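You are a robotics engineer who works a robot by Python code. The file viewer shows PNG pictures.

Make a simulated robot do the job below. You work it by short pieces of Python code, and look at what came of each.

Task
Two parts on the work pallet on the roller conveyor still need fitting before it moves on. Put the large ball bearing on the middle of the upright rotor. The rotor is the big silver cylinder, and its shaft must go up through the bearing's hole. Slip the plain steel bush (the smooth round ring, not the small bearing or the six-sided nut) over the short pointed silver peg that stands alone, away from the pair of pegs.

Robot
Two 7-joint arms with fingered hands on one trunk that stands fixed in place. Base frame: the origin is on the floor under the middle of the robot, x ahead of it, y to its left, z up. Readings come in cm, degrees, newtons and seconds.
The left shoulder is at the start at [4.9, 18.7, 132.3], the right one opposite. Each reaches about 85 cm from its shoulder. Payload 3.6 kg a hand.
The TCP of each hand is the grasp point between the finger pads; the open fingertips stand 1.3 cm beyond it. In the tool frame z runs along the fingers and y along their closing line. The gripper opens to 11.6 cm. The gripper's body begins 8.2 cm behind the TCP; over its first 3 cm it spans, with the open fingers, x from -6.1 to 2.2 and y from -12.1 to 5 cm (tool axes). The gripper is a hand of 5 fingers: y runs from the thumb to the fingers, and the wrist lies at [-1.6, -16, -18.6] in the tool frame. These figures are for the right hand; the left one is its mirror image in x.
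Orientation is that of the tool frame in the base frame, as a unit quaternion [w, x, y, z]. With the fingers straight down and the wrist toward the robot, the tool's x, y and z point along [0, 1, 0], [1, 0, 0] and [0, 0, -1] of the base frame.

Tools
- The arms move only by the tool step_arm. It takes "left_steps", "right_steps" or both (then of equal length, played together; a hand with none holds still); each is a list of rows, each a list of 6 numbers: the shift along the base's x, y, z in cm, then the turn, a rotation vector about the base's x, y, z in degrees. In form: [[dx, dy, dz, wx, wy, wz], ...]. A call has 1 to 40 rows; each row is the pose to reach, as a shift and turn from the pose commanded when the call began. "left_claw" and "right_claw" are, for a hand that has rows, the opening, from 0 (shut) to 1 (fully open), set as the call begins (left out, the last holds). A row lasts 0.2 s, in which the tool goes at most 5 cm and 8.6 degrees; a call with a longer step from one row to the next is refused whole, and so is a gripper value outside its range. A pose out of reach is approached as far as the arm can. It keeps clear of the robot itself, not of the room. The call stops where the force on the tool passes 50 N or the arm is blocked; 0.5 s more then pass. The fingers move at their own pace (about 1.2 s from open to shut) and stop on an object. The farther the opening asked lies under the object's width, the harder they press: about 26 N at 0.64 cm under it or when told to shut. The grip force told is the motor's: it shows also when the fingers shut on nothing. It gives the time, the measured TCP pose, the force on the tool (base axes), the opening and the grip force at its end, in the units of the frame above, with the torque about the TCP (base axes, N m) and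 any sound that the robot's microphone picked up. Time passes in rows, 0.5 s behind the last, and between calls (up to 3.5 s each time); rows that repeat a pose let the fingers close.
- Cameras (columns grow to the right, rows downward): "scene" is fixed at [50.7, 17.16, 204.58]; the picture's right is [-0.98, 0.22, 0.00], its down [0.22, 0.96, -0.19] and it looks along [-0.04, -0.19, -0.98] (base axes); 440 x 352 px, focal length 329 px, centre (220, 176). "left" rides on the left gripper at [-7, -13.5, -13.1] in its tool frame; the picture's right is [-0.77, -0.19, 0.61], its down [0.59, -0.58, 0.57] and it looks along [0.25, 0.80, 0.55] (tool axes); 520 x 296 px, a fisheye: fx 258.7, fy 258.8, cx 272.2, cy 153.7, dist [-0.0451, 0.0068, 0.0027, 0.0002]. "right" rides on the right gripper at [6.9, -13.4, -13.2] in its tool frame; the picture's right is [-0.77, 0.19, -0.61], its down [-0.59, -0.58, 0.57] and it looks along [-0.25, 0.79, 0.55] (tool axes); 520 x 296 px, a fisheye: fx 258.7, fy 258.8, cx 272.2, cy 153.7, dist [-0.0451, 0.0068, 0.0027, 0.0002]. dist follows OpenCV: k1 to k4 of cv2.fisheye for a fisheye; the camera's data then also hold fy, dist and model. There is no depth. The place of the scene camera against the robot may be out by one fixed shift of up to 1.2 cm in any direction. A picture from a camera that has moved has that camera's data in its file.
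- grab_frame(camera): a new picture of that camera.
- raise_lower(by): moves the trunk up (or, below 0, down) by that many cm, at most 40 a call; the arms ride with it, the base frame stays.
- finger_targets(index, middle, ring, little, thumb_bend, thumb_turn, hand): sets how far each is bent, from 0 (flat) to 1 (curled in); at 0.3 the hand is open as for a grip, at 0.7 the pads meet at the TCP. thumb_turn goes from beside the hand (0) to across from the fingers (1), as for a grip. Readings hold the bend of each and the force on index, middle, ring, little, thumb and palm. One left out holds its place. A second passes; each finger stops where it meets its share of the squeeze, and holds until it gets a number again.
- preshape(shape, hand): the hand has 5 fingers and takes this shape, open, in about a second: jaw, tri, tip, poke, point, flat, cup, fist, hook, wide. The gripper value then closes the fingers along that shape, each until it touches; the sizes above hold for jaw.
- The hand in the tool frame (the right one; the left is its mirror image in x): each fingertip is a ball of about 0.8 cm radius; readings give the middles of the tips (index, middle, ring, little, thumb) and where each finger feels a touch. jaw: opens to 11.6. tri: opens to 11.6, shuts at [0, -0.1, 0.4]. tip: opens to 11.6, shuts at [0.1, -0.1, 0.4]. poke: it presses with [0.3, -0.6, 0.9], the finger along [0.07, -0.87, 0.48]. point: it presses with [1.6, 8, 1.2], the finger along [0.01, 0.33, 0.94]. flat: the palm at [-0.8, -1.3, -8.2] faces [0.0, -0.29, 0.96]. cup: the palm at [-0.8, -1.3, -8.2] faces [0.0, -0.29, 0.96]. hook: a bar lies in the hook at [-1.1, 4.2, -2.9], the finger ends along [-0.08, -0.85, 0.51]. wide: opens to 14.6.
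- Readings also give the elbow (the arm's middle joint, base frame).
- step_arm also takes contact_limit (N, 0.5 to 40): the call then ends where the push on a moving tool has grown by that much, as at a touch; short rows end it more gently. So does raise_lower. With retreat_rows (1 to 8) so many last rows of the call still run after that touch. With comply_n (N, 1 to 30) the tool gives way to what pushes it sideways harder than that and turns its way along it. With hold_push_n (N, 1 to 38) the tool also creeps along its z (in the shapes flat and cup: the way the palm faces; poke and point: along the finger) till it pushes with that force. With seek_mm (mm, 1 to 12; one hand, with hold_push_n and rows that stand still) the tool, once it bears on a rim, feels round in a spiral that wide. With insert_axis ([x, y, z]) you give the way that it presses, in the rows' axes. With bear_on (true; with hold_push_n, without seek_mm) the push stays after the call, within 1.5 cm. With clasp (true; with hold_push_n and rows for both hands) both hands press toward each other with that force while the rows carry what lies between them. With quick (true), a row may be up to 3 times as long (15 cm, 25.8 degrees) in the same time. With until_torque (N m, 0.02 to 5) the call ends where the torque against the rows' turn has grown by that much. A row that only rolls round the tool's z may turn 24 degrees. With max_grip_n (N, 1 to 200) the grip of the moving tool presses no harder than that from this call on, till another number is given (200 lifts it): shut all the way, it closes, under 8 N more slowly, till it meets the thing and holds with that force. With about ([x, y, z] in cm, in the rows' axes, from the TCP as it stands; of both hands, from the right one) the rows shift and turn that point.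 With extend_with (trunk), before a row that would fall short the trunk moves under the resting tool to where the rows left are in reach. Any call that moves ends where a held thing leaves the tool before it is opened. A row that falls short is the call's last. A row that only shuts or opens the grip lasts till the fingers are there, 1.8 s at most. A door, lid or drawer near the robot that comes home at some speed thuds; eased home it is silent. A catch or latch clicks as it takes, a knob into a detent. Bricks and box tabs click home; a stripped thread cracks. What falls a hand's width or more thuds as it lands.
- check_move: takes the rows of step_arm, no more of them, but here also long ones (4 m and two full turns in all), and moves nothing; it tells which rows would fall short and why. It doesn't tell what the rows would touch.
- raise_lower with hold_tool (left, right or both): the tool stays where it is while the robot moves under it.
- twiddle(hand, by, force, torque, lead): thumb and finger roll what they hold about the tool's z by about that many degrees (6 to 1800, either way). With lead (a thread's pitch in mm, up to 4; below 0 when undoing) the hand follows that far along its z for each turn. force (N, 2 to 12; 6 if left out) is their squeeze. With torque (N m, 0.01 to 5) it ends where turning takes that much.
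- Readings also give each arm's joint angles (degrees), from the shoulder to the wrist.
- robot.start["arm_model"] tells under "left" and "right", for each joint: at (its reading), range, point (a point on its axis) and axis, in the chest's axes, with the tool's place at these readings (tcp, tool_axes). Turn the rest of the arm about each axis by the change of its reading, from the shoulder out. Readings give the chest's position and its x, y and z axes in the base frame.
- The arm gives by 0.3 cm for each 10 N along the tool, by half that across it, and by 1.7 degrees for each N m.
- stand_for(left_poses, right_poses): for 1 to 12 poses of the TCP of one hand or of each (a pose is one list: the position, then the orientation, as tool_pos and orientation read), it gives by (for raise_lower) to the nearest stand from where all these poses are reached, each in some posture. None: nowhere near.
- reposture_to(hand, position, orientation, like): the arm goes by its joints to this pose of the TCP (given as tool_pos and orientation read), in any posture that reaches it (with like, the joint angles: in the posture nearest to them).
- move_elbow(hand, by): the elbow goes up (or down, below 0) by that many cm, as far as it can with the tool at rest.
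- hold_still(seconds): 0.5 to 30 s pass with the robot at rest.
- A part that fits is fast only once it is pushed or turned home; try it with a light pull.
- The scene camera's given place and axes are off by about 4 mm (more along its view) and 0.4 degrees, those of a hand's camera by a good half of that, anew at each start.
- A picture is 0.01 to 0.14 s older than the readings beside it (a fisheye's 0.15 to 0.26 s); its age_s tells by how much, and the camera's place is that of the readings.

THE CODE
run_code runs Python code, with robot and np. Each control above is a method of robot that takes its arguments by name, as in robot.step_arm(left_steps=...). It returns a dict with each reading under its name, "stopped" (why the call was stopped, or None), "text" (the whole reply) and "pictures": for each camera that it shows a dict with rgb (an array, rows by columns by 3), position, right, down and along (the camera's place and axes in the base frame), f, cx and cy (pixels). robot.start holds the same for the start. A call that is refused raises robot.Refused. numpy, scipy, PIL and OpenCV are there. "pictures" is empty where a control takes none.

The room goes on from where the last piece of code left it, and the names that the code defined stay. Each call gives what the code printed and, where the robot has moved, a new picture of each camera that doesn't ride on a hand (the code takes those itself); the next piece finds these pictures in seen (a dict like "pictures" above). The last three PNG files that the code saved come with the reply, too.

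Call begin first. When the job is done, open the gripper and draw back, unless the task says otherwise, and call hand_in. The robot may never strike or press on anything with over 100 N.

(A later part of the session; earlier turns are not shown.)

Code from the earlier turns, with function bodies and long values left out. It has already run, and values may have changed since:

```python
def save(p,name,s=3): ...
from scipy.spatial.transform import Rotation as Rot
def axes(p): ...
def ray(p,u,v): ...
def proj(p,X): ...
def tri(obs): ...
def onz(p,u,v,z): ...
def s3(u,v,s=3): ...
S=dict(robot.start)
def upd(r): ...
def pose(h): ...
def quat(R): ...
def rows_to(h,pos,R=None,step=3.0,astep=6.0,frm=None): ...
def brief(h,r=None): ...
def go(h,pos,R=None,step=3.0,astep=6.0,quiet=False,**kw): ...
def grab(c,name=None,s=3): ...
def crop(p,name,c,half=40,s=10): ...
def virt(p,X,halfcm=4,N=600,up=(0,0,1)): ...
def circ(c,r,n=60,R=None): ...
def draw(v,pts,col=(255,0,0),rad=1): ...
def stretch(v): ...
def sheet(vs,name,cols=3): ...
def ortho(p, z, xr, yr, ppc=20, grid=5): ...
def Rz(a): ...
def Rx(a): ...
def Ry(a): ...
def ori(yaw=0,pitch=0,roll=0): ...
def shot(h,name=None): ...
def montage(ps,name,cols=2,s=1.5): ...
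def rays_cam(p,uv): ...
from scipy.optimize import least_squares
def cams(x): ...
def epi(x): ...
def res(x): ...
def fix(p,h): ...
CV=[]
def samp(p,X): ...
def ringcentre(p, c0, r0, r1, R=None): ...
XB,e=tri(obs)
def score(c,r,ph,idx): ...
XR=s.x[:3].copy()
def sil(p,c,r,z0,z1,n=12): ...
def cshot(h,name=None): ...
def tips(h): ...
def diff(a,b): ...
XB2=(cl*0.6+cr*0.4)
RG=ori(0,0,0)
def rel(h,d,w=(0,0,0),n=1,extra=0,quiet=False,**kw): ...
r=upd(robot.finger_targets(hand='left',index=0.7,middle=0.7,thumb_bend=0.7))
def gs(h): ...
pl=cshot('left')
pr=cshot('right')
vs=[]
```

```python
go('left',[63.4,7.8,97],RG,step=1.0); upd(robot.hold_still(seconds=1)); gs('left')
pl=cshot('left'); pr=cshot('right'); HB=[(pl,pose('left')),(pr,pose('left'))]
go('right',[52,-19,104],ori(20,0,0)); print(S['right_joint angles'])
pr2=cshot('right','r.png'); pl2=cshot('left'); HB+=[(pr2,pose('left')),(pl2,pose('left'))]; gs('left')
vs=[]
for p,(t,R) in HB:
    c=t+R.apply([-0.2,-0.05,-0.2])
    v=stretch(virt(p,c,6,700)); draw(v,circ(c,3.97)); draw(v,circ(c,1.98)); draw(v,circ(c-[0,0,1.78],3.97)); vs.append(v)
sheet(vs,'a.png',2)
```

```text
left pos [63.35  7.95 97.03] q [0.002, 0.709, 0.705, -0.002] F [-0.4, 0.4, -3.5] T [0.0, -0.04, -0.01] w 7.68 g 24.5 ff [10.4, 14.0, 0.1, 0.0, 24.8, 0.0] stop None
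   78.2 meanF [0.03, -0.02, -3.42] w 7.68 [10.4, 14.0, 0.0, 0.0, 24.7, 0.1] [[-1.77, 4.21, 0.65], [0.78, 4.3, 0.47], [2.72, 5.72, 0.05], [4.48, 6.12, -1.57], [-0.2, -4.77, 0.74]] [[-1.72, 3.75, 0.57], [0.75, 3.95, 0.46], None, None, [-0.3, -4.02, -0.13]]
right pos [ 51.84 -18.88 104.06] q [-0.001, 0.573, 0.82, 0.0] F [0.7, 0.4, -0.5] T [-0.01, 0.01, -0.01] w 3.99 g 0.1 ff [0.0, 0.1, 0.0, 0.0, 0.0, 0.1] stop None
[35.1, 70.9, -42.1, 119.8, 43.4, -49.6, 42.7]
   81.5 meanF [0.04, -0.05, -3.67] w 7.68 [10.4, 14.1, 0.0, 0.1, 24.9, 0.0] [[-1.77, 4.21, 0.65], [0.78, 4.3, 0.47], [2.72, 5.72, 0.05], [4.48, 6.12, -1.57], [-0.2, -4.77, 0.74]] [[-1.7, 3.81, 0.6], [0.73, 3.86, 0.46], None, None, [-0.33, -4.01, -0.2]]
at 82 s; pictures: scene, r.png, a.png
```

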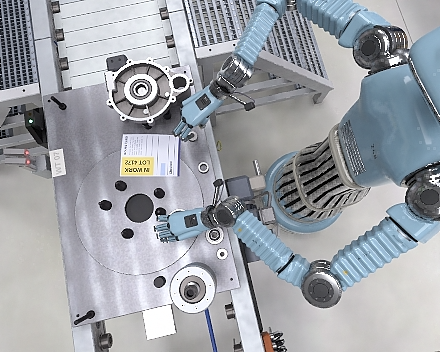

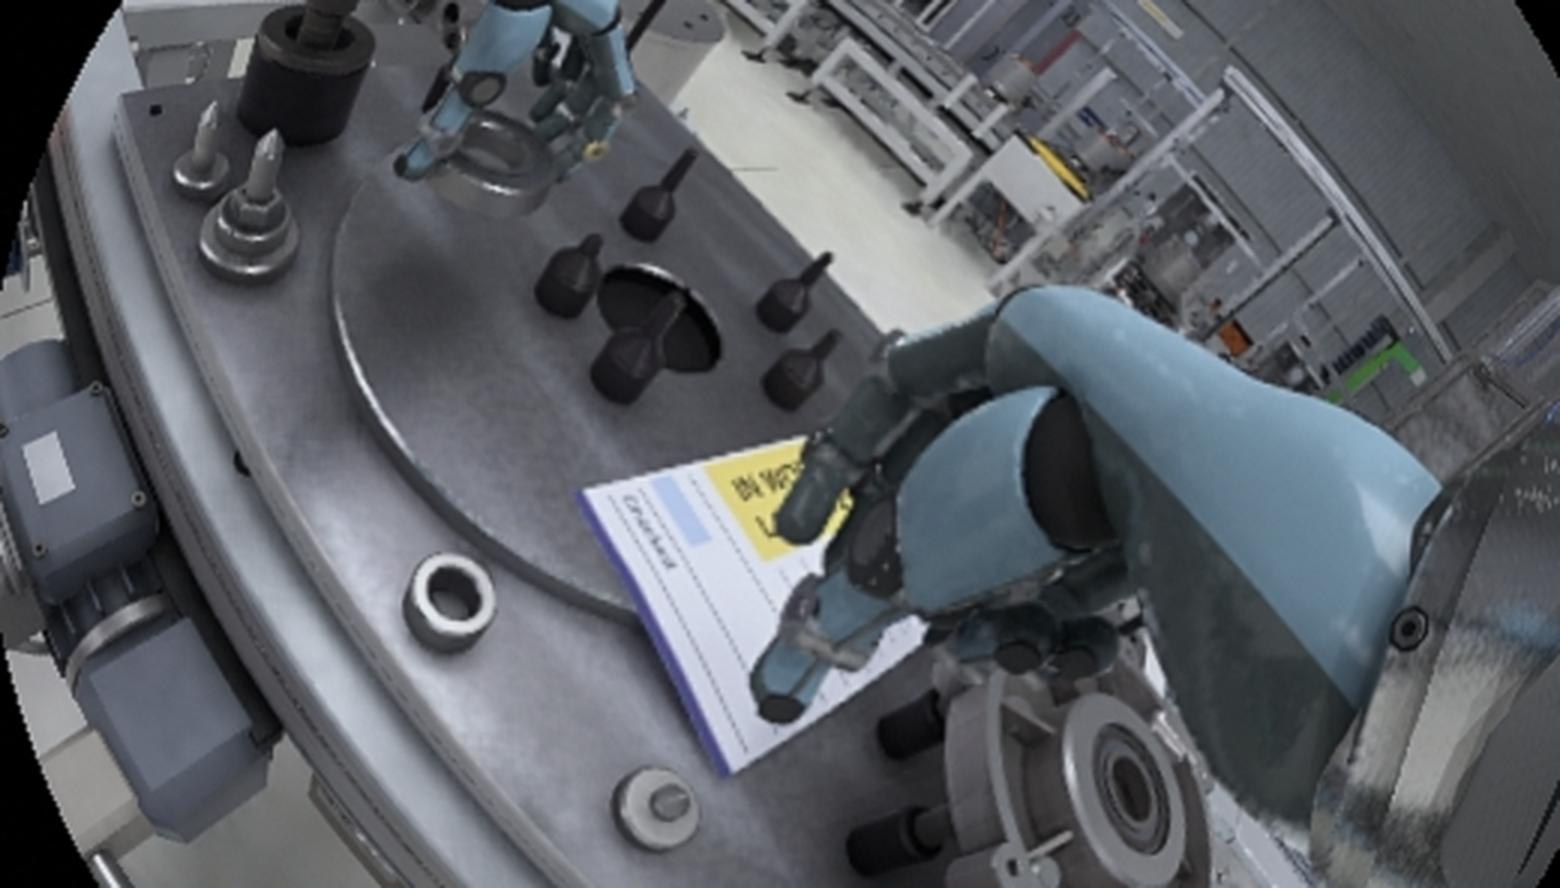

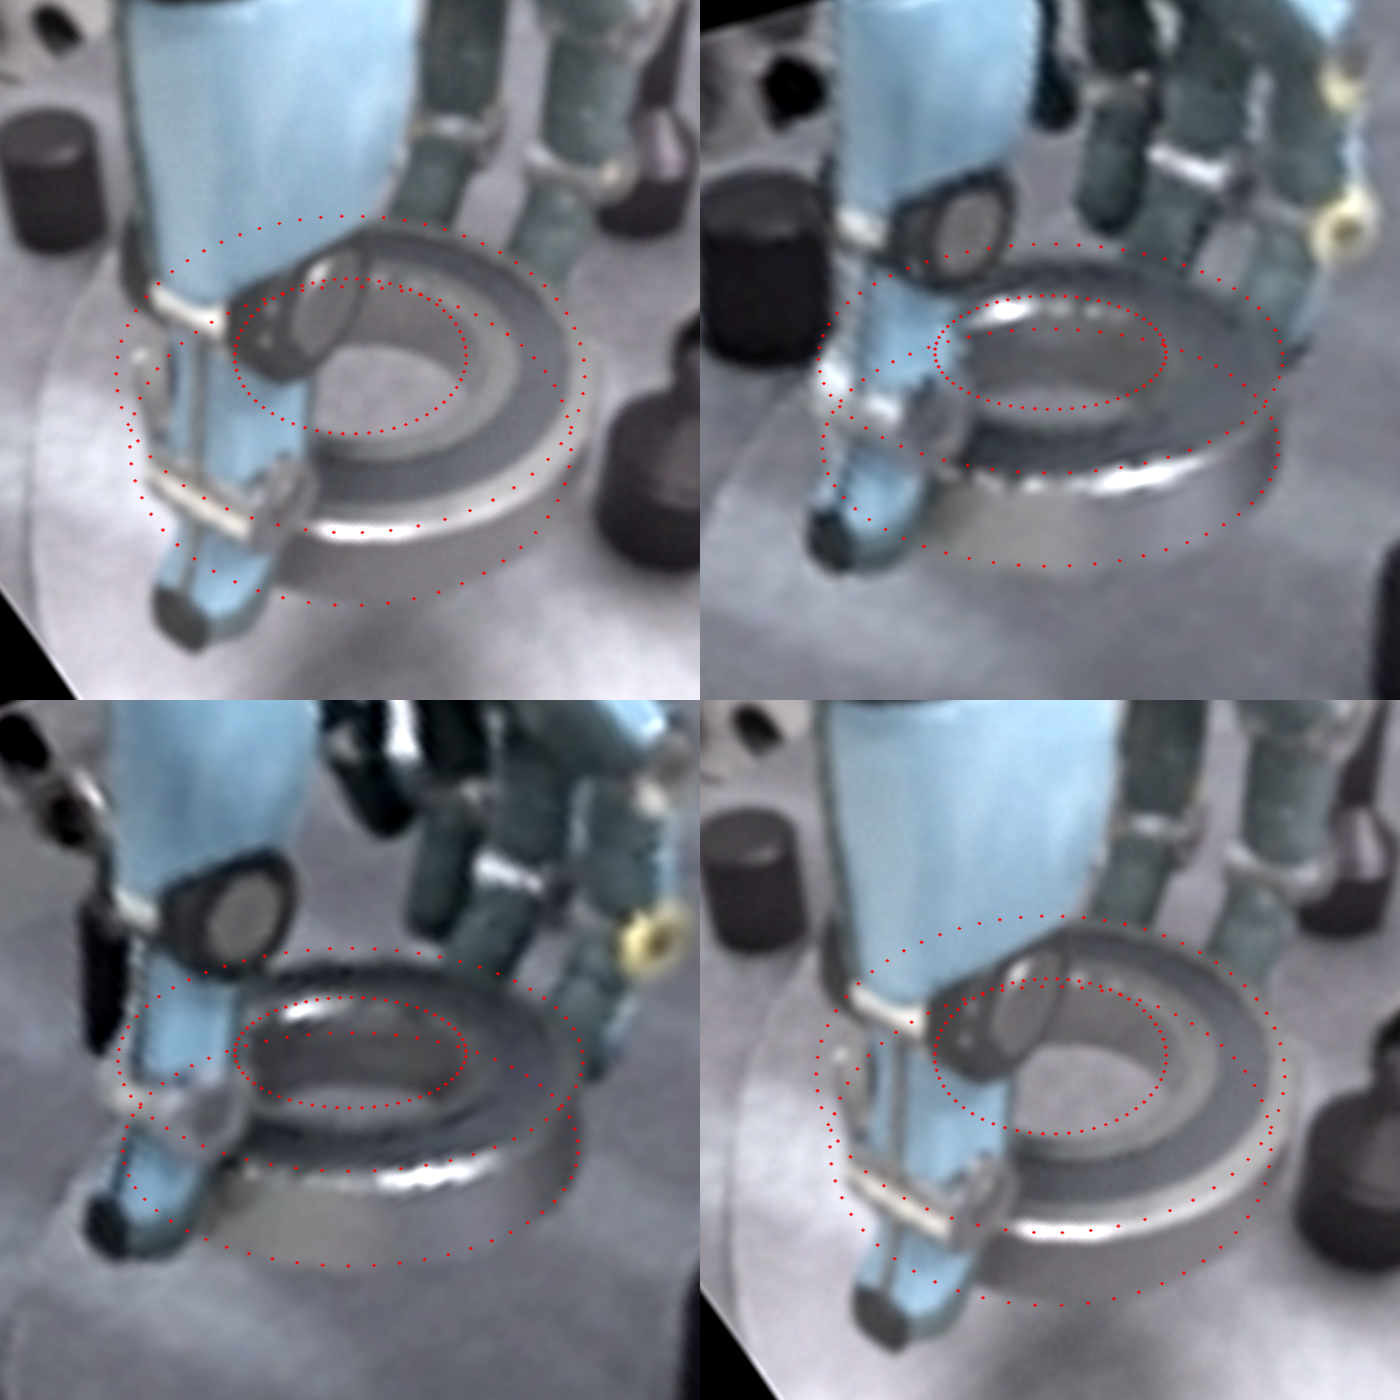

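```python
t=np.linspace(0,2*np.pi,72,endpoint=False); rr=np.arange(1.6,4.4,0.02)
def polar(p,c,R,t,rr):
    q=np.stack([np.outer(np.cos(t),rr).ravel(),np.outer(np.sin(t),rr).ravel(),np.zeros(len(t)*len(rr))],1)
    return samp(p,c+R.apply(q)).reshape(len(t),len(rr))
from scipy.ndimage import gaussian_filter1d
I0=Rot.identity()
for i in (1,7,15,16):
    c,_=ringcentre(CV[i],XB,2.15,3.85); g=polar(CV[i],c,I0,t,rr).mean(0); d=np.gradient(g)
    a=(rr>2.25)&(rr<2.9); b=(rr>3.1)&(rr<3.75)
    print(i,rr[a][d[a].argmin()],rr[b][d[b].argmax()])
def sealpts(p,c,R,angs,r1=2.58,r2=3.46,w=0.3):
    out=[]
    g=polar(p,c,R,angs,rr); g=gaussian_filter1d(g,2,axis=1); d=np.gradient(g,axis=1)
    for k,a in enumerate(angs):
        for r,sg in((r1,-1),(r2,1)):
            m=abs(rr-r)<w; j=(sg*d[k,m]).argmax()
            if 0<j<m.sum()-1 and sg*d[k,m][j]>0.35:
                X=c+R.apply([rr[m][j]*np.cos(a),rr[m][j]*np.sin(a),0]); out.append((r,ray(p,*proj(p,X)),X))
    return out
def fitring(pts,c0,prior=None):
    O=np.array([q[1][0] for q in pts]); D=np.array([q[1][1] for q in pts]); r=np.array([q[0] for q in pts])
    def f(x):
        n=Rot.from_rotvec([x[3],x[4],0],degrees=True).apply([0,0,1]); c=x[:3]
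        X=O+D*(((c-O)@n)/(D@n))[:,None]
        return (np.linalg.norm(X-c,axis=1)-r)/0.03
    s=least_squares(f,np.r_[c0,0,0],loss='soft_l1'); return s.x,np.sqrt(np.diag(np.linalg.inv(s.jac.T@s.jac))),np.std(f(s.x))*0.03
tp,Rp=HB[0][1]; c=tp+Rp.apply([-0.45,-0.0,-0.15]); R=I0
for it in range(3):
    pts=sealpts(HB[0][0],c,R,np.radians(np.r_[np.arange(-158,15,4),np.arange(112,135,4)]))
    x,sd,e=fitring(pts,c); c=x[:3]; R=Rot.from_rotvec([x[3],x[4],0],degrees=True); print(len(pts),x,sd,e,'tool',Rp.inv().apply(c-tp))
vs=[]
for p,_ in HB[:3]:
    v=stretch(virt(p,c,6,700))
    for r in(3.97,1.98,2.58,3.46): draw(v,circ(c,r,R=R))
    draw(v,circ(c-R.apply([0,0,1.78]),3.97,R=R)); vs.append(v)
v=stretch(virt(HB[0][0],c,6,700)); draw(v,[q[2] for q in pts],(0,255,0)); vs.append(v)
sheet(vs,'a.png',2)
```

```text
1 2.560000000000001 3.4600000000000017
7 2.580000000000001 3.4400000000000017
15 2.640000000000001 3.3800000000000017
16 2.600000000000001 3.4200000000000017
98 [63.24  7.5  97.38 -0.65  0.22] [0.05 0.02 0.05 0.48 0.32] 0.08981771280981307 tool [-0.5  -0.12 -0.37]
95 [63.28  7.51 97.37 -0.43  0.37] [0.06 0.02 0.06 0.44 0.28] 0.04231670442960899 tool [-0.49 -0.08 -0.35]
95 [63.28  7.51 97.37 -0.43  0.36] [0.05 0.02 0.05 0.42 0.26] 0.04066315961045189 tool [-0.49 -0.08 -0.35]
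at 82 s; pictures: a.png
```

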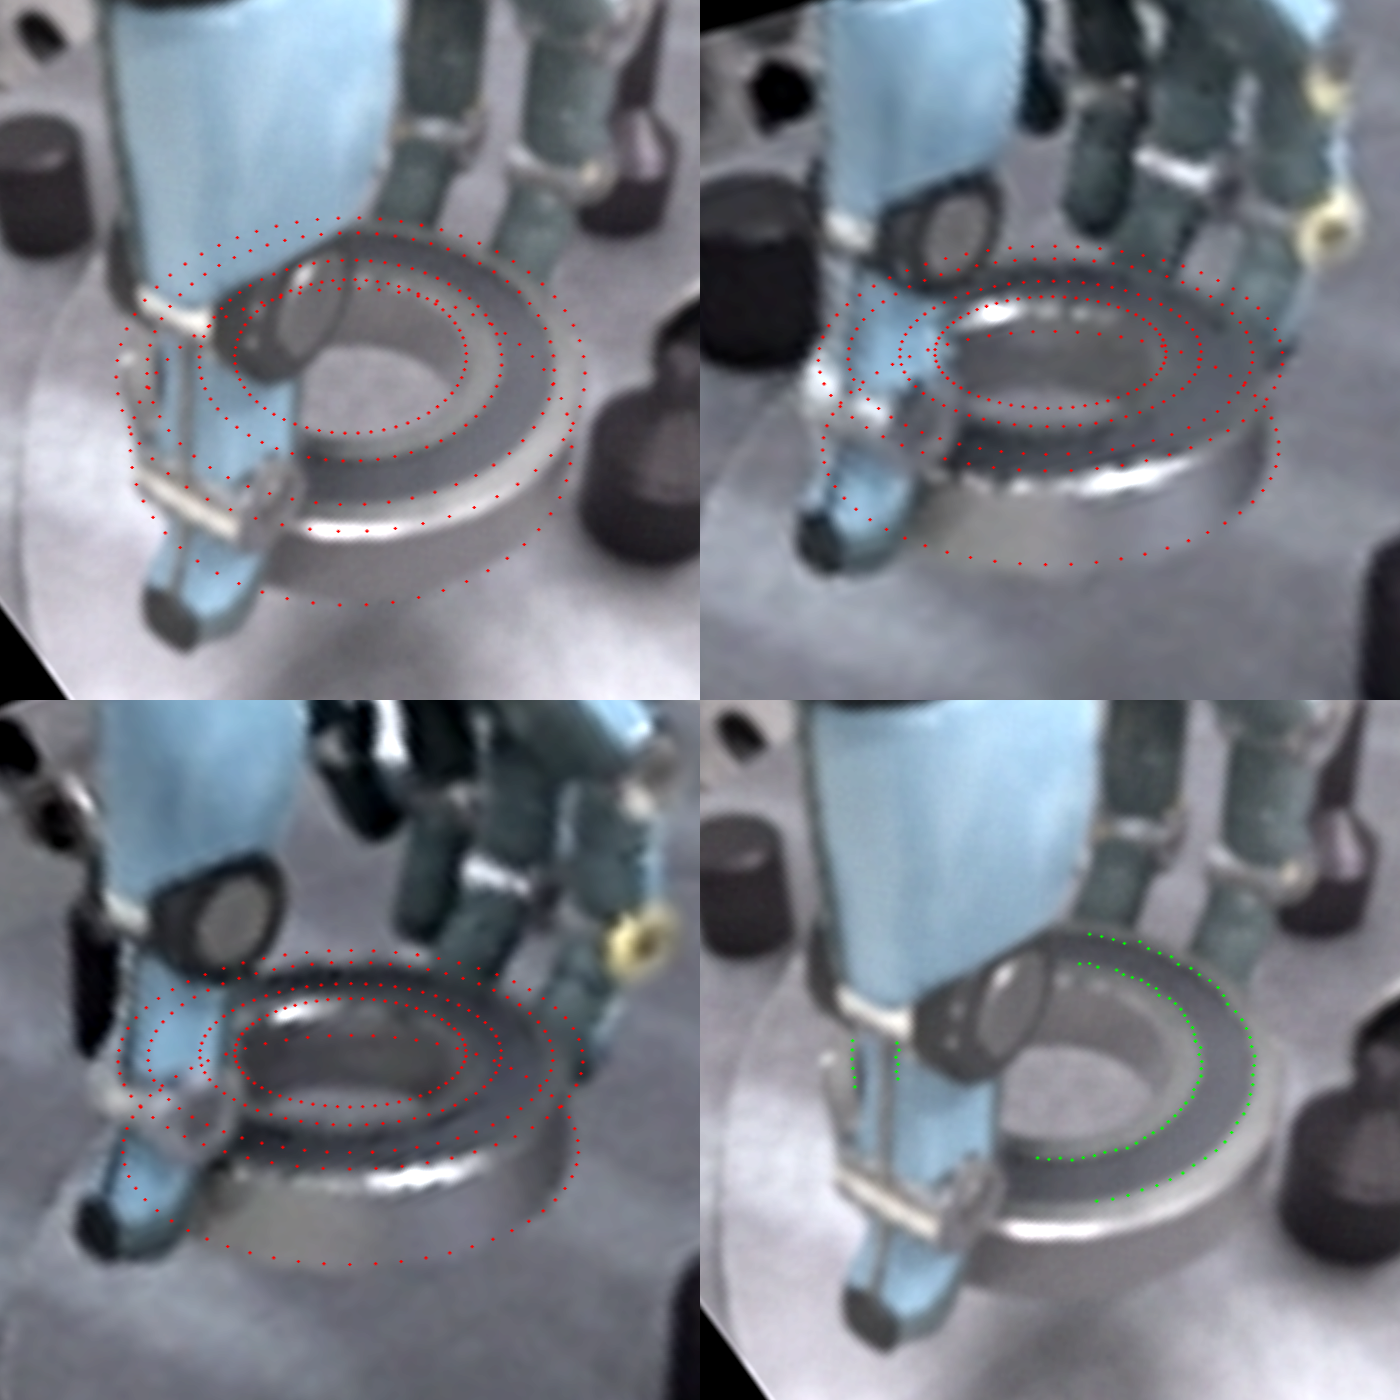

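```python
BT=np.array([-0.48,-0.08,-0.25])  # bearing top centre in tool frame
def tcp_for(c,z,R): 
    o=R.apply(BT); return [c[0]-o[0],c[1]-o[1],z]
go('left',[62.5,8.5,124],RG,step=2.0); gs('left')
go('left',tcp_for(XR,124,RG),RG,step=2.0); gs('left')
go('right',[50,-8,114],ori(30,0,0))
print(robot.check_move(right_steps=rows_to('right',[53,6,113],ori(40,0,0)))['text'])
go('right',[53,6,113],ori(40,0,0))
go('left',tcp_for(XR,122,RG),RG,step=0.7,contact_limit=3)
def look_rotor(name='a.png'):
    pl=cshot('left'); pr=cshot('right'); tp,Rp=pose('left'); c=tp+Rp.apply(BT); vs=[]
    for p in(pl,pr):
        v=stretch(virt(p,(c+XR)/2,8,800))
        for r in(3.97,1.98): draw(v,circ(c,r))
        draw(v,circ(c-[0,0,1.78],3.97))
        draw(v,circ(XR,3.45),(0,255,0)); draw(v,circ(XR,5.7),(0,255,0)); draw(v,circ(XR+[0,0,6.1],1.5,30),(0,255,0)); draw(v,sil(v,XR,1.5,XR[2]+2.4,XR[2]+6),(0,255,0)); draw(v,sil(v,XR,2.0,XR[2],XR[2]+1.9,6),(0,255,0))
        vs.append(v)
    sheet(vs,name,2); brief('left'); gs('left'); return pl,pr
pl,pr=look_rotor(); save(pl,'l.png'); save(pr,'r.png')
```

```text
left pos [ 62.49   8.26 124.06] q [0.0, 0.707, 0.707, 0.0] F [-0.7, 0.2, -4.3] T [0.01, 0.0, -0.03] w 7.69 g 23.8 ff [10.4, 14.0, 0.0, 0.0, 24.1, 0.0] stop None
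   84.7 meanF [0.04, -0.05, -3.67] w 7.69 [10.4, 14.0, 0.0, 0.0, 24.1, 0.0] [[-1.85, 4.2, 0.66], [0.78, 4.3, 0.47], [2.72, 5.72, 0.05], [4.48, 6.12, -1.57], [-0.2, -4.77, 0.74]] [[-1.67, 3.83, 0.55], [0.67, 3.93, 0.45], None, None, [-0.33, -3.94, -0.05]]
left pos [ 61.85  28.08 123.81] q [0.0, 0.705, 0.709, 0.001] F [-0.2, -0.3, -3.2] T [0.0, -0.05, 0.02] w 7.66 g 24.0 ff [10.4, 13.9, 0.0, 0.0, 23.9, 0.0] stop None
   87.2 meanF [0.04, -0.05, -3.67] w 7.66 [10.4, 13.9, 0.0, 0.0, 23.9, 0.0] [[-1.85, 4.2, 0.66], [0.78, 4.3, 0.47], [2.72, 5.72, 0.05], [4.48, 6.12, -1.57], [-0.2, -4.77, 0.74]] [[-1.7, 3.89, 0.61], [0.74, 3.89, 0.48], None, None, [-0.32, -3.95, -0.13]]
right pos [ 49.96  -7.98 113.94] q [0.0, 0.499, 0.867, -0.001] F [-0.1, 0.5, -0.8] T [-0.04, -0.01, 0.03] w 3.99 g 0.1 ff [0.0, 0.0, 0.0, 0.0, 0.0, 0.0] stop None
every row is in reach
right fingertips at the last pose, as now bent (base frame): [[54.5, 8.3, 112.7], [55.7, 6.9, 112.7], [52.6, 2.2, 118.1], [53.1, 1.2, 119.0], [50.8, 4.1, 112.5]]
right pos [ 53.     6.04 112.92] q [-0.002, 0.422, 0.906, 0.001] F [0.1, -0.2, 0.5] T [0.01, 0.02, 0.02] w 3.99 g 0.1 ff [0.0, 0.0, 0.1, 0.0, 0.0, 0.1] stop None
left pos [ 61.82  27.88 122.  ] q [0.0, 0.708, 0.706, 0.002] F [0.3, -0.4, -4.0] T [0.01, -0.03, -0.04] w 7.66 g 24.0 ff [10.5, 13.7, 0.1, 0.1, 23.8, 0.0] stop None
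left pos [ 61.82  27.88 122.  ] q [0.0, 0.708, 0.706, 0.001] F [-0.4, -0.5, -4.0] T [0.0, 0.01, 0.02] w 7.66 g 24.2 ff [10.4, 13.8, 0.1, 0.0, 23.7, 0.0] stop None
   93.4 meanF [-0.55, 0.12, -3.15] w 7.66 [10.4, 13.8, 0.1, 0.0, 23.7, 0.0] [[-1.85, 4.2, 0.66], [0.78, 4.3, 0.47], [2.72, 5.72, 0.05], [4.48, 6.12, -1.57], [-0.2, -4.77, 0.74]] [[-1.72, 3.78, 0.62], [0.72, 3.93, 0.45], None, None, [-0.31, -3.93, -0.11]]
at 93 s; pictures: scene, a.png, l.png, r.png
```

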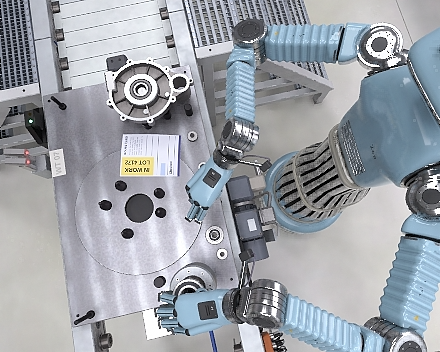

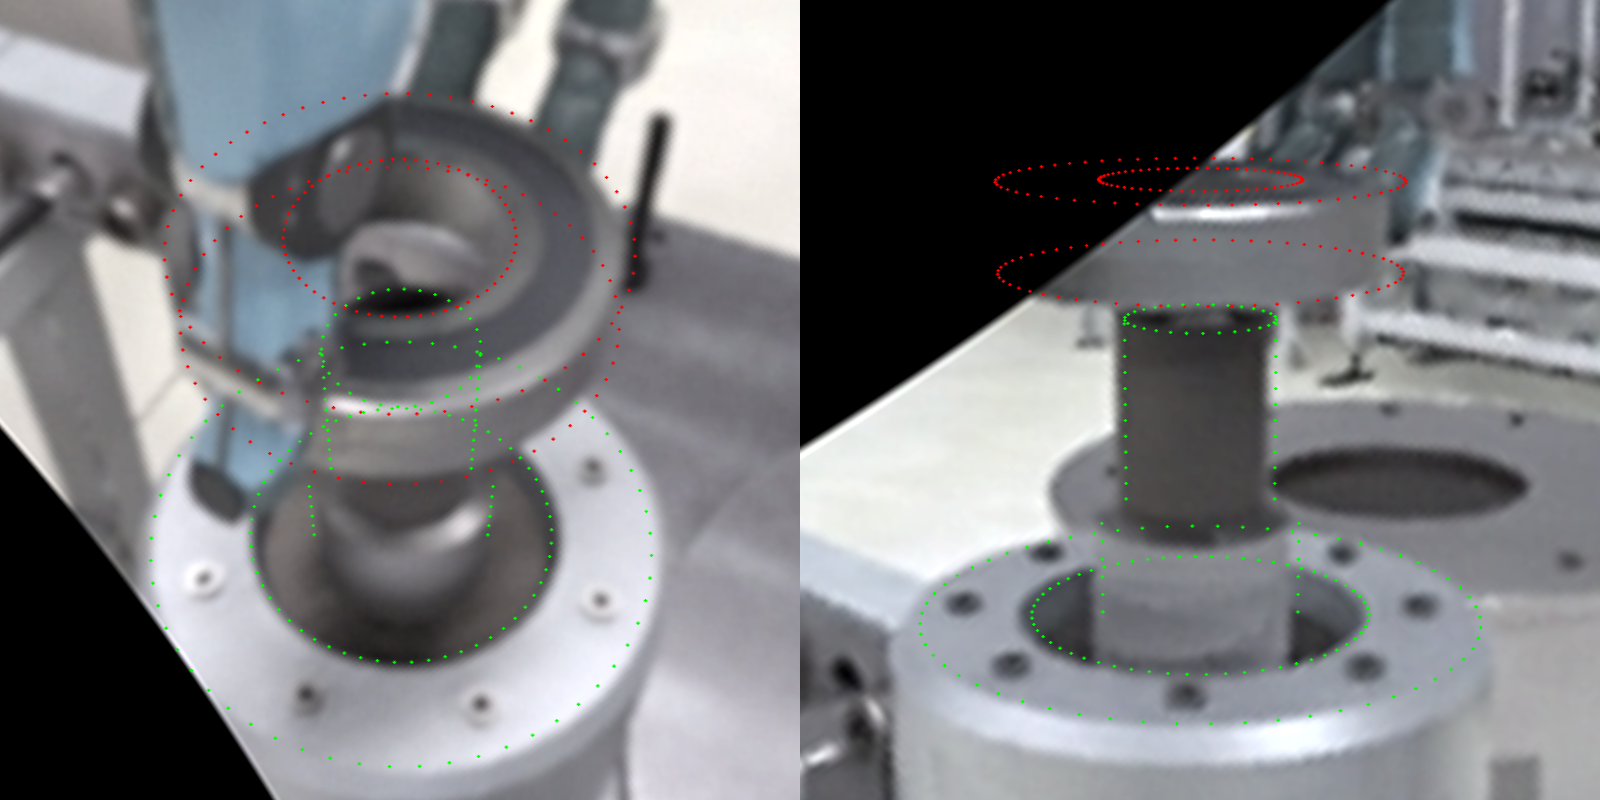

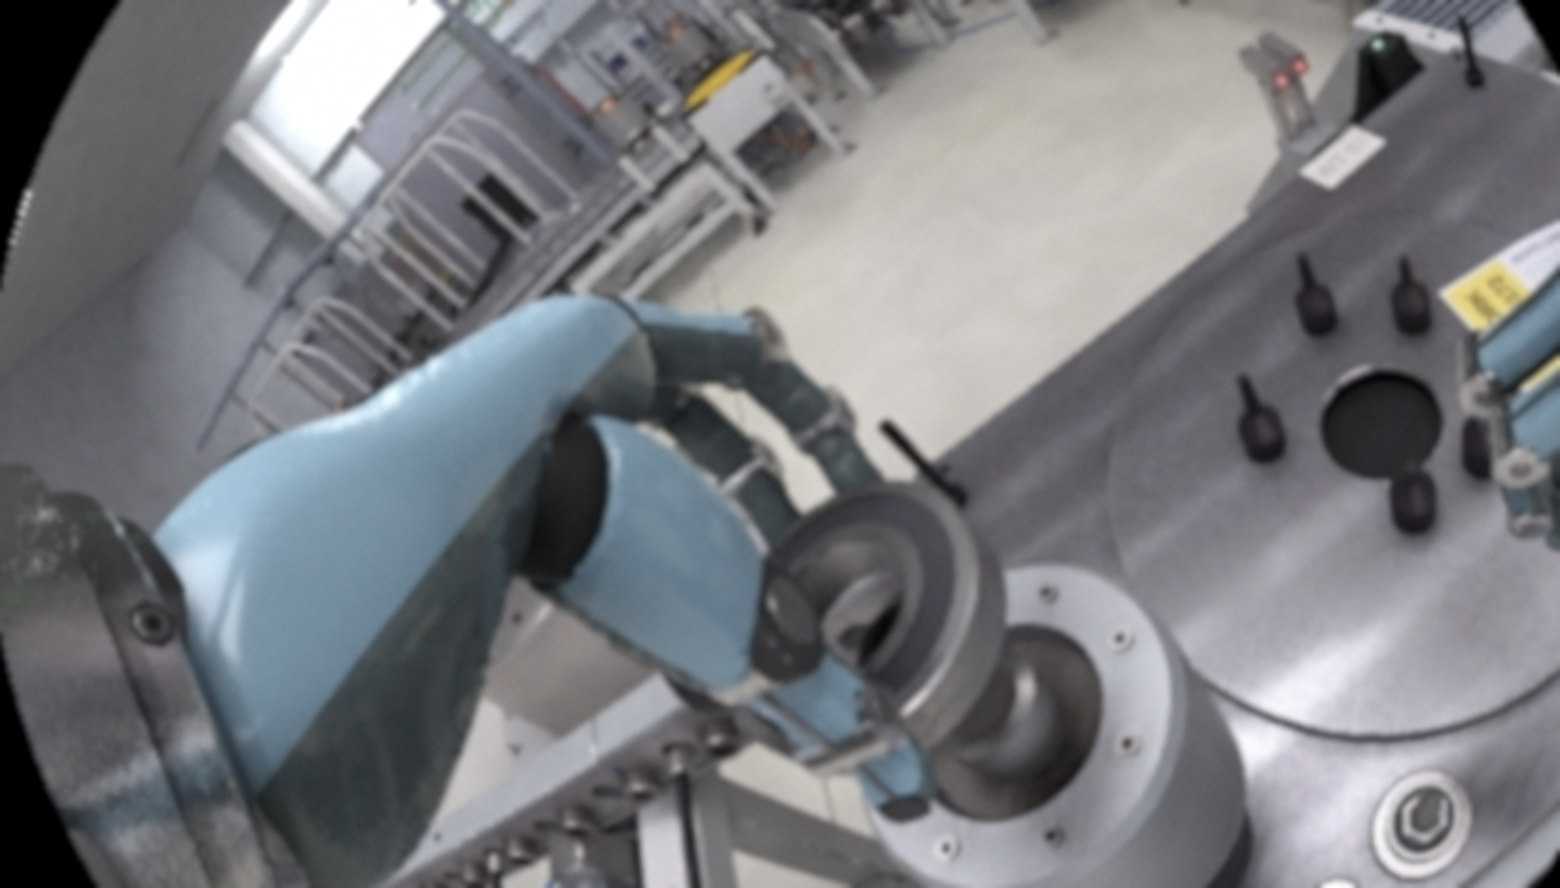

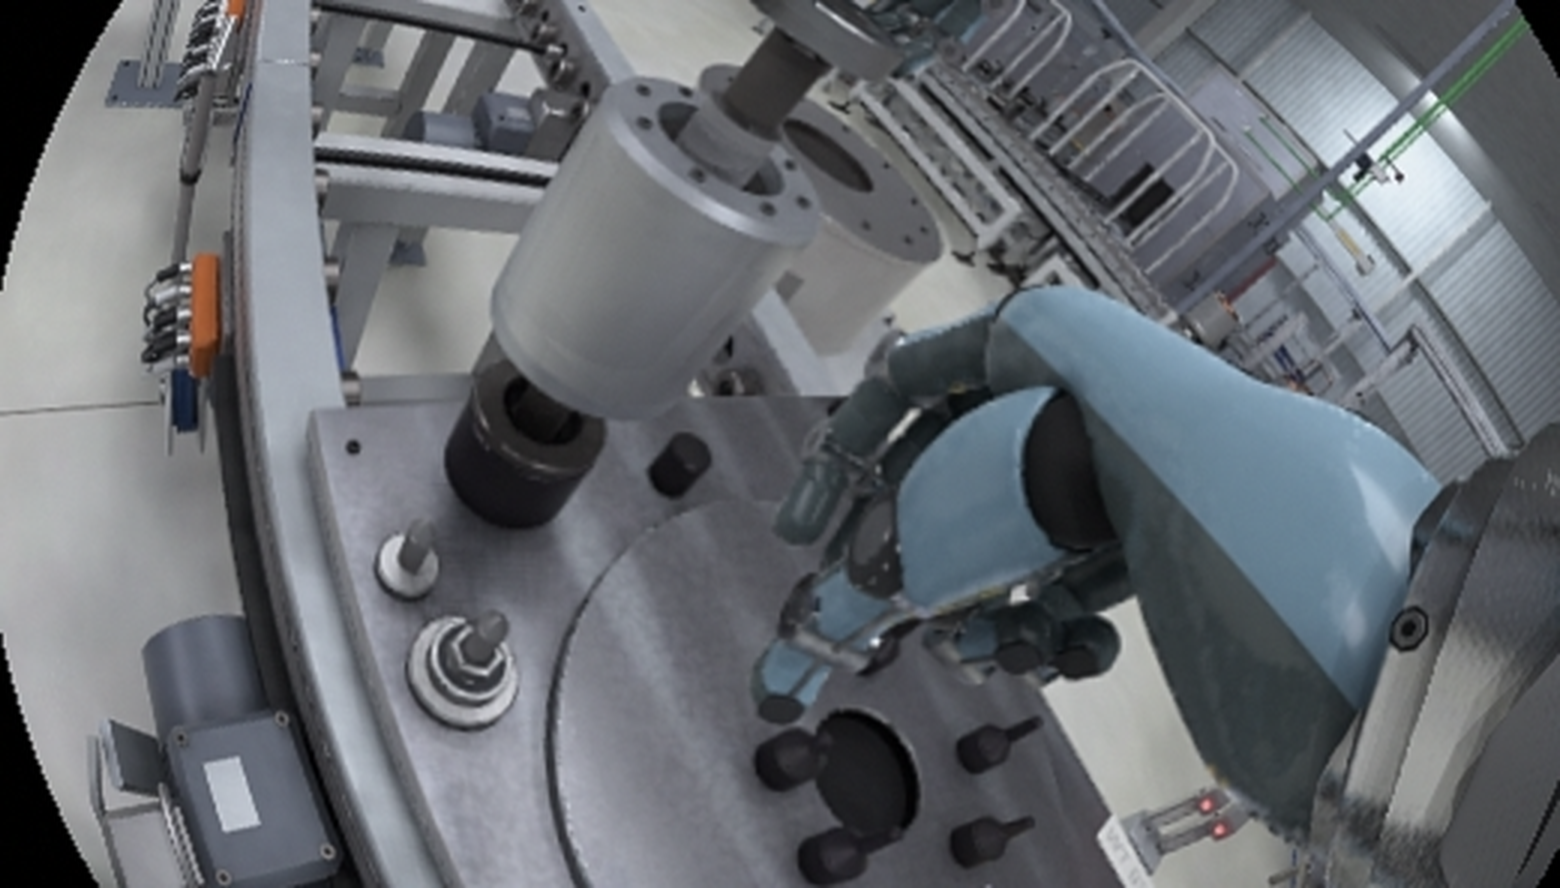

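```python
rel('left',[0,0,-4.0],n=20,contact_limit=3)
pl,pr=look_rotor()
def fit_hand(pl):
    tp,Rp=pl['tcp']; c=tp+Rp.apply(BT); R=I0
    for it in range(3):
        pts=sealpts(pl,c,R,np.radians(np.arange(-158,-20,3)))
        x,sd,e=fitring(pts,c); c=x[:3]; R=Rot.from_rotvec([x[3],x[4],0],degrees=True)
    print('bearing',len(pts),x,sd,round(e,3),'tool',Rp.inv().apply(c-tp)); return x
x=fit_hand(pl)
```

```text
left pos [ 61.61  28.08 121.48] q [0.0, 0.708, 0.706, 0.0] F [-0.3, 0.3, -2.7] T [-0.03, 0.0, -0.04] w 7.66 g 24.4 ff [10.6, 13.9, 0.0, 0.1, 23.9, 0.0] stop stopped in row 5 (left hand): the force on the tool changed by as much as was asked; the commanded pose now lies on the row's line, as far along as the tool got
left pos [ 61.82  27.97 121.55] q [0.0, 0.708, 0.706, 0.0] F [0.2, -0.1, -2.1] T [0.01, 0.04, 0.0] w 7.66 g 24.1 ff [10.7, 13.8, 0.0, 0.1, 24.3, 0.0] stop None
   95.9 meanF [-0.46, -0.05, -2.29] w 7.66 [10.7, 13.8, 0.0, 0.1, 24.3, 0.0] [[-1.85, 4.2, 0.66], [0.78, 4.3, 0.47], [2.72, 5.72, 0.05], [4.48, 6.12, -1.57], [-0.2, -4.77, 0.74]] [[-1.68, 3.78, 0.57], [0.73, 3.92, 0.52], None, None, [-0.26, -4.07, -0.14]]
bearing 84 [ 61.18  27.54 122.31   0.29   1.41] [0.13 0.04 0.13 0.61 0.42] 0.019 tool [-0.44 -0.64 -0.76]
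at 96 s; pictures: scene, a.png
```

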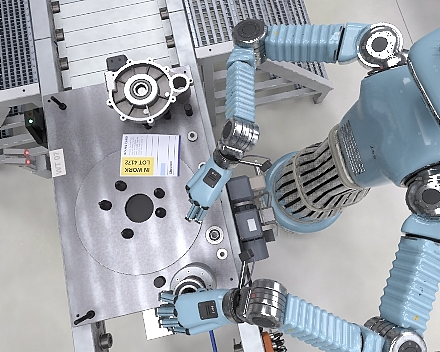

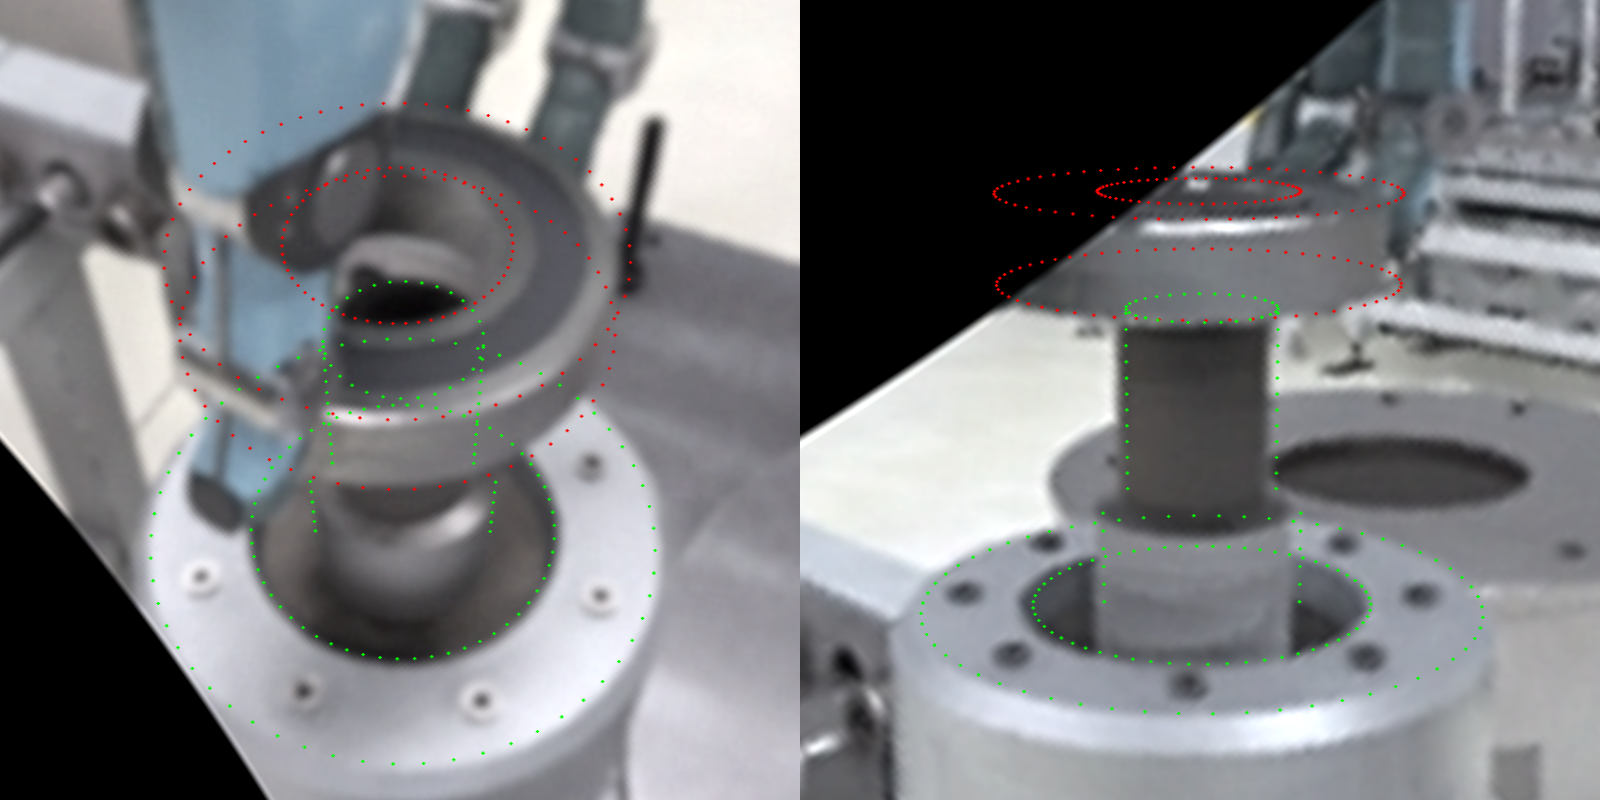

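```python
def avg(h,n=8):
    Fs=[];Ts=[];Ps=[]
    for i in range(n):
        r=upd(robot.hold_still(seconds=0.5)); Fs.append(r[h+'_mean force']); Ts.append(r[h+'_ft_torque']); Ps.append(r[h+'_tool_pos'])
    print('F',np.mean(Fs,0),'T',np.mean(Ts,0).round(3).tolist(),'pos',np.mean(Ps,0),np.std(Ps,0)); return np.mean(Fs,0),np.mean(Ts,0),np.mean(Ps,0)
a1=avg('left'); plc=cshot('left')
rel('left',[0,0,0.6],n=2); a0=avg('left'); plf=cshot('left')
vs=[]
for p in(plc,plf):
    tp,Rp=p['tcp']; c=tp+Rp.apply(BT)
    v=stretch(virt(p,c-[0,0,0.8],4.5,750)); v0=dict(v); v0['rgb']=v['rgb'].copy(); vs.append(v0)
    for r in(3.97,1.98,2.58,3.46): draw(v,circ(c,r))
    draw(v,circ(c-[0,0,1.78],1.98),(255,255,0)); draw(v,circ(c-[0,0,1.78],3.97),(255,255,0)); draw(v,circ(XR+[0,0,6.1],1.5,40),(0,255,0)); vs.append(v)
sheet(vs,'a.png',2)
```

```text
F [-0.43 -0.22 -2.04] T [-0.016, 0.035, 0.003] pos [ 61.83  27.97 121.55] [0. 0. 0.]
left pos [ 61.7   27.88 122.09] q [0.0, 0.708, 0.706, 0.002] F [-1.2, -0.1, -4.0] T [0.01, 0.0, -0.02] w 7.66 g 23.7 ff [10.6, 13.8, 0.0, 0.0, 23.6, 0.0] stop None
F [-0.04  0.05 -3.71] T [0.008, -0.01, 0.005] pos [ 61.7   27.9  122.08] [0. 0. 0.]
at 106 s; pictures: scene, a.png
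```

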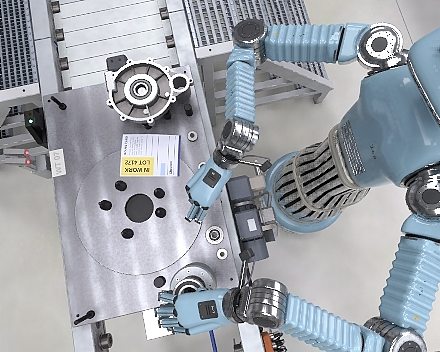

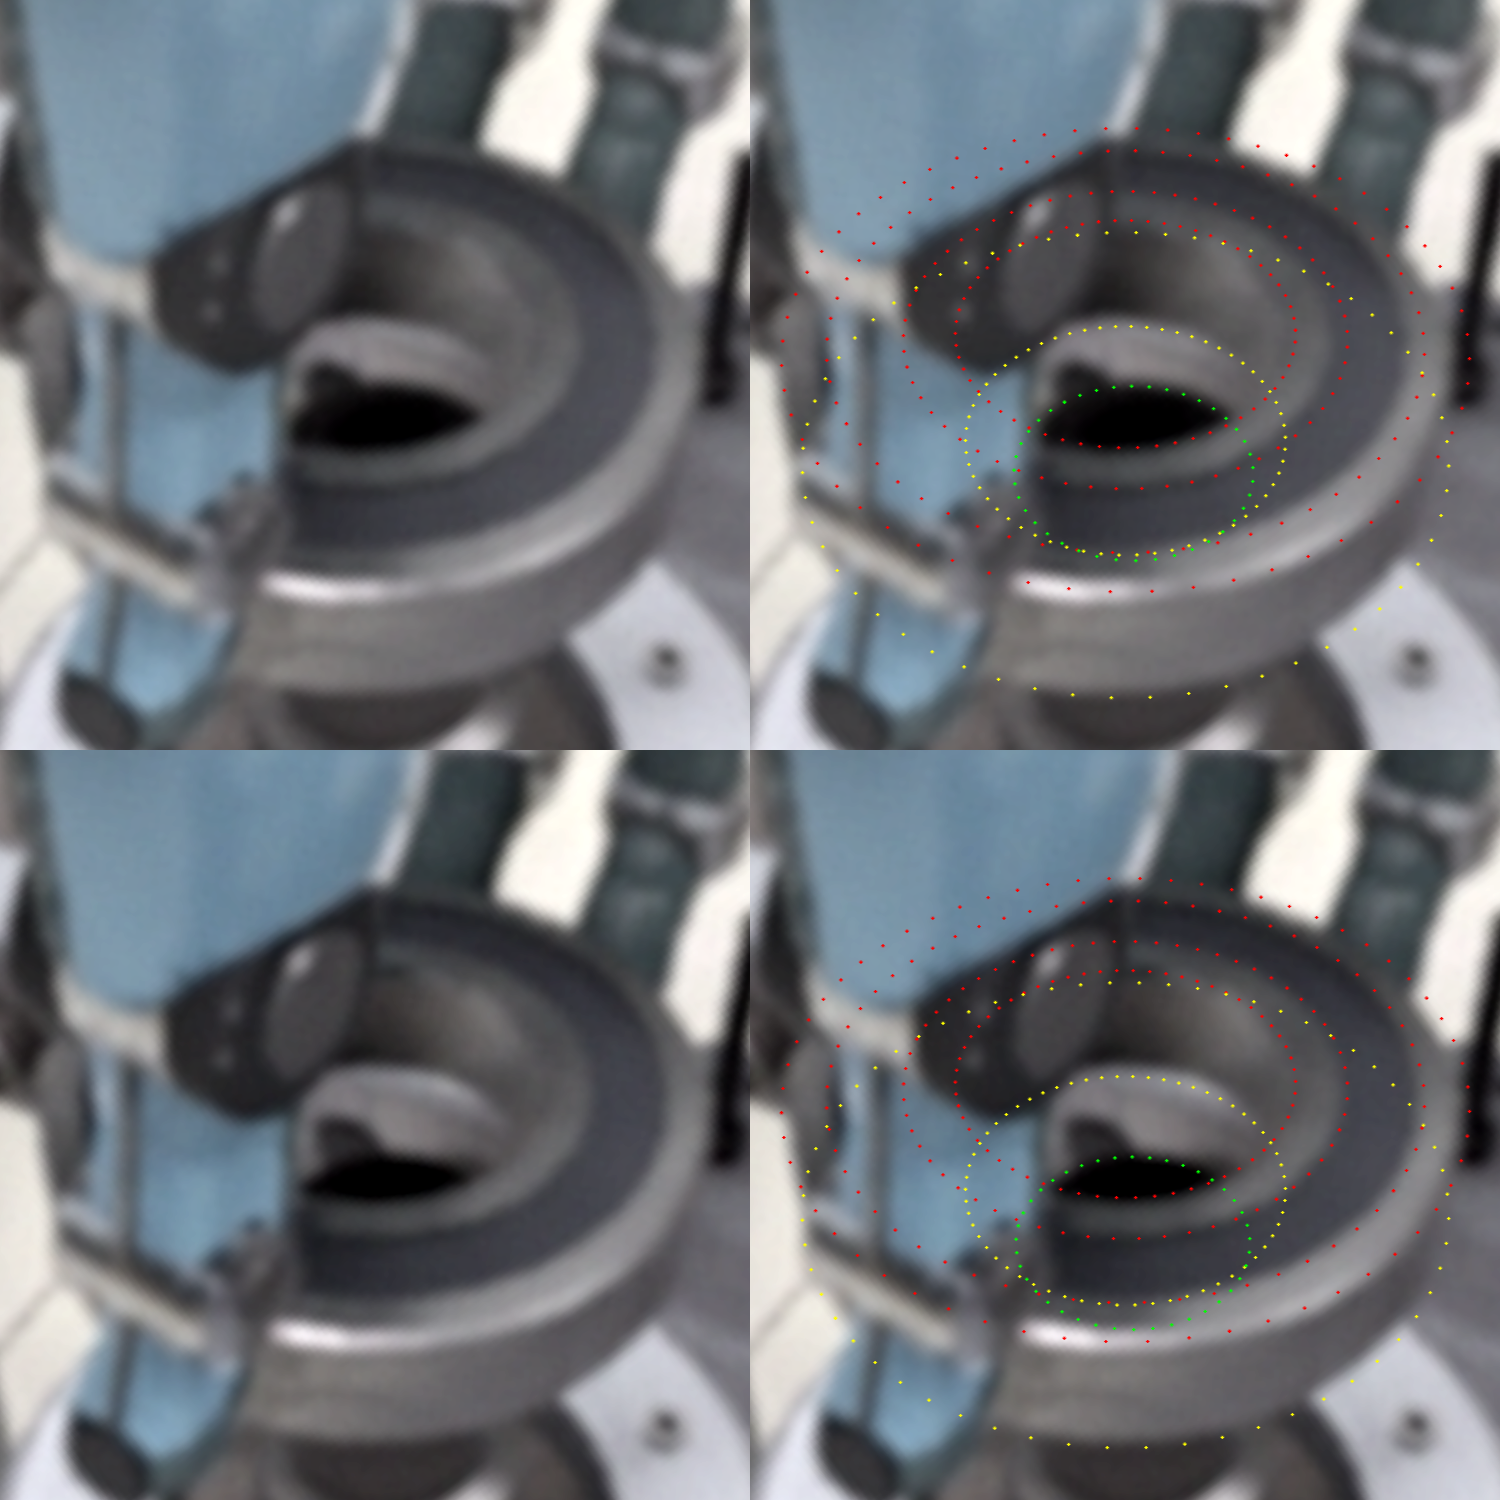

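```python
rel('left',[-0.35,-0.3,0],n=2,extra=1)
rel('left',[0,0,-4.0],n=26,contact_limit=3)
pl,pr=look_rotor(); a=avg('left',4)
```

```text
left pos [ 61.41  27.64 122.12] q [0.0, 0.708, 0.706, 0.002] F [-0.6, 0.5, -3.0] T [0.0, 0.01, 0.02] w 7.66 g 23.9 ff [10.5, 13.9, 0.1, 0.0, 23.5, 0.0] stop None
left pos [ 61.4   27.53 118.07] q [0.0, 0.708, 0.706, 0.001] F [-0.5, -0.5, -4.0] T [0.0, -0.02, -0.01] w 7.65 g 24.1 ff [10.5, 13.9, 0.0, 0.0, 23.5, 0.1] stop None
left pos [ 61.4   27.54 118.07] q [0.0, 0.708, 0.706, 0.001] F [-0.3, -0.2, -3.6] T [0.06, 0.01, 0.01] w 7.65 g 24.1 ff [10.5, 13.8, 0.0, 0.1, 23.5, 0.0] stop None
   113.8 meanF [0.06, -0.47, -3.73] w 7.65 [10.5, 13.8, 0.0, 0.1, 23.5, 0.0] [[-1.85, 4.2, 0.66], [0.78, 4.3, 0.47], [2.72, 5.72, 0.05], [4.48, 6.12, -1.57], [-0.2, -4.77, 0.74]] [[-1.74, 3.8, 0.53], [0.69, 3.88, 0.48], None, None, [-0.3, -3.99, -0.07]]
F [-0.05 -0.1  -3.64] T [0.005, -0.002, 0.008] pos [ 61.4   27.54 118.08] [0. 0. 0.]
at 116 s; pictures: scene, a.png
```

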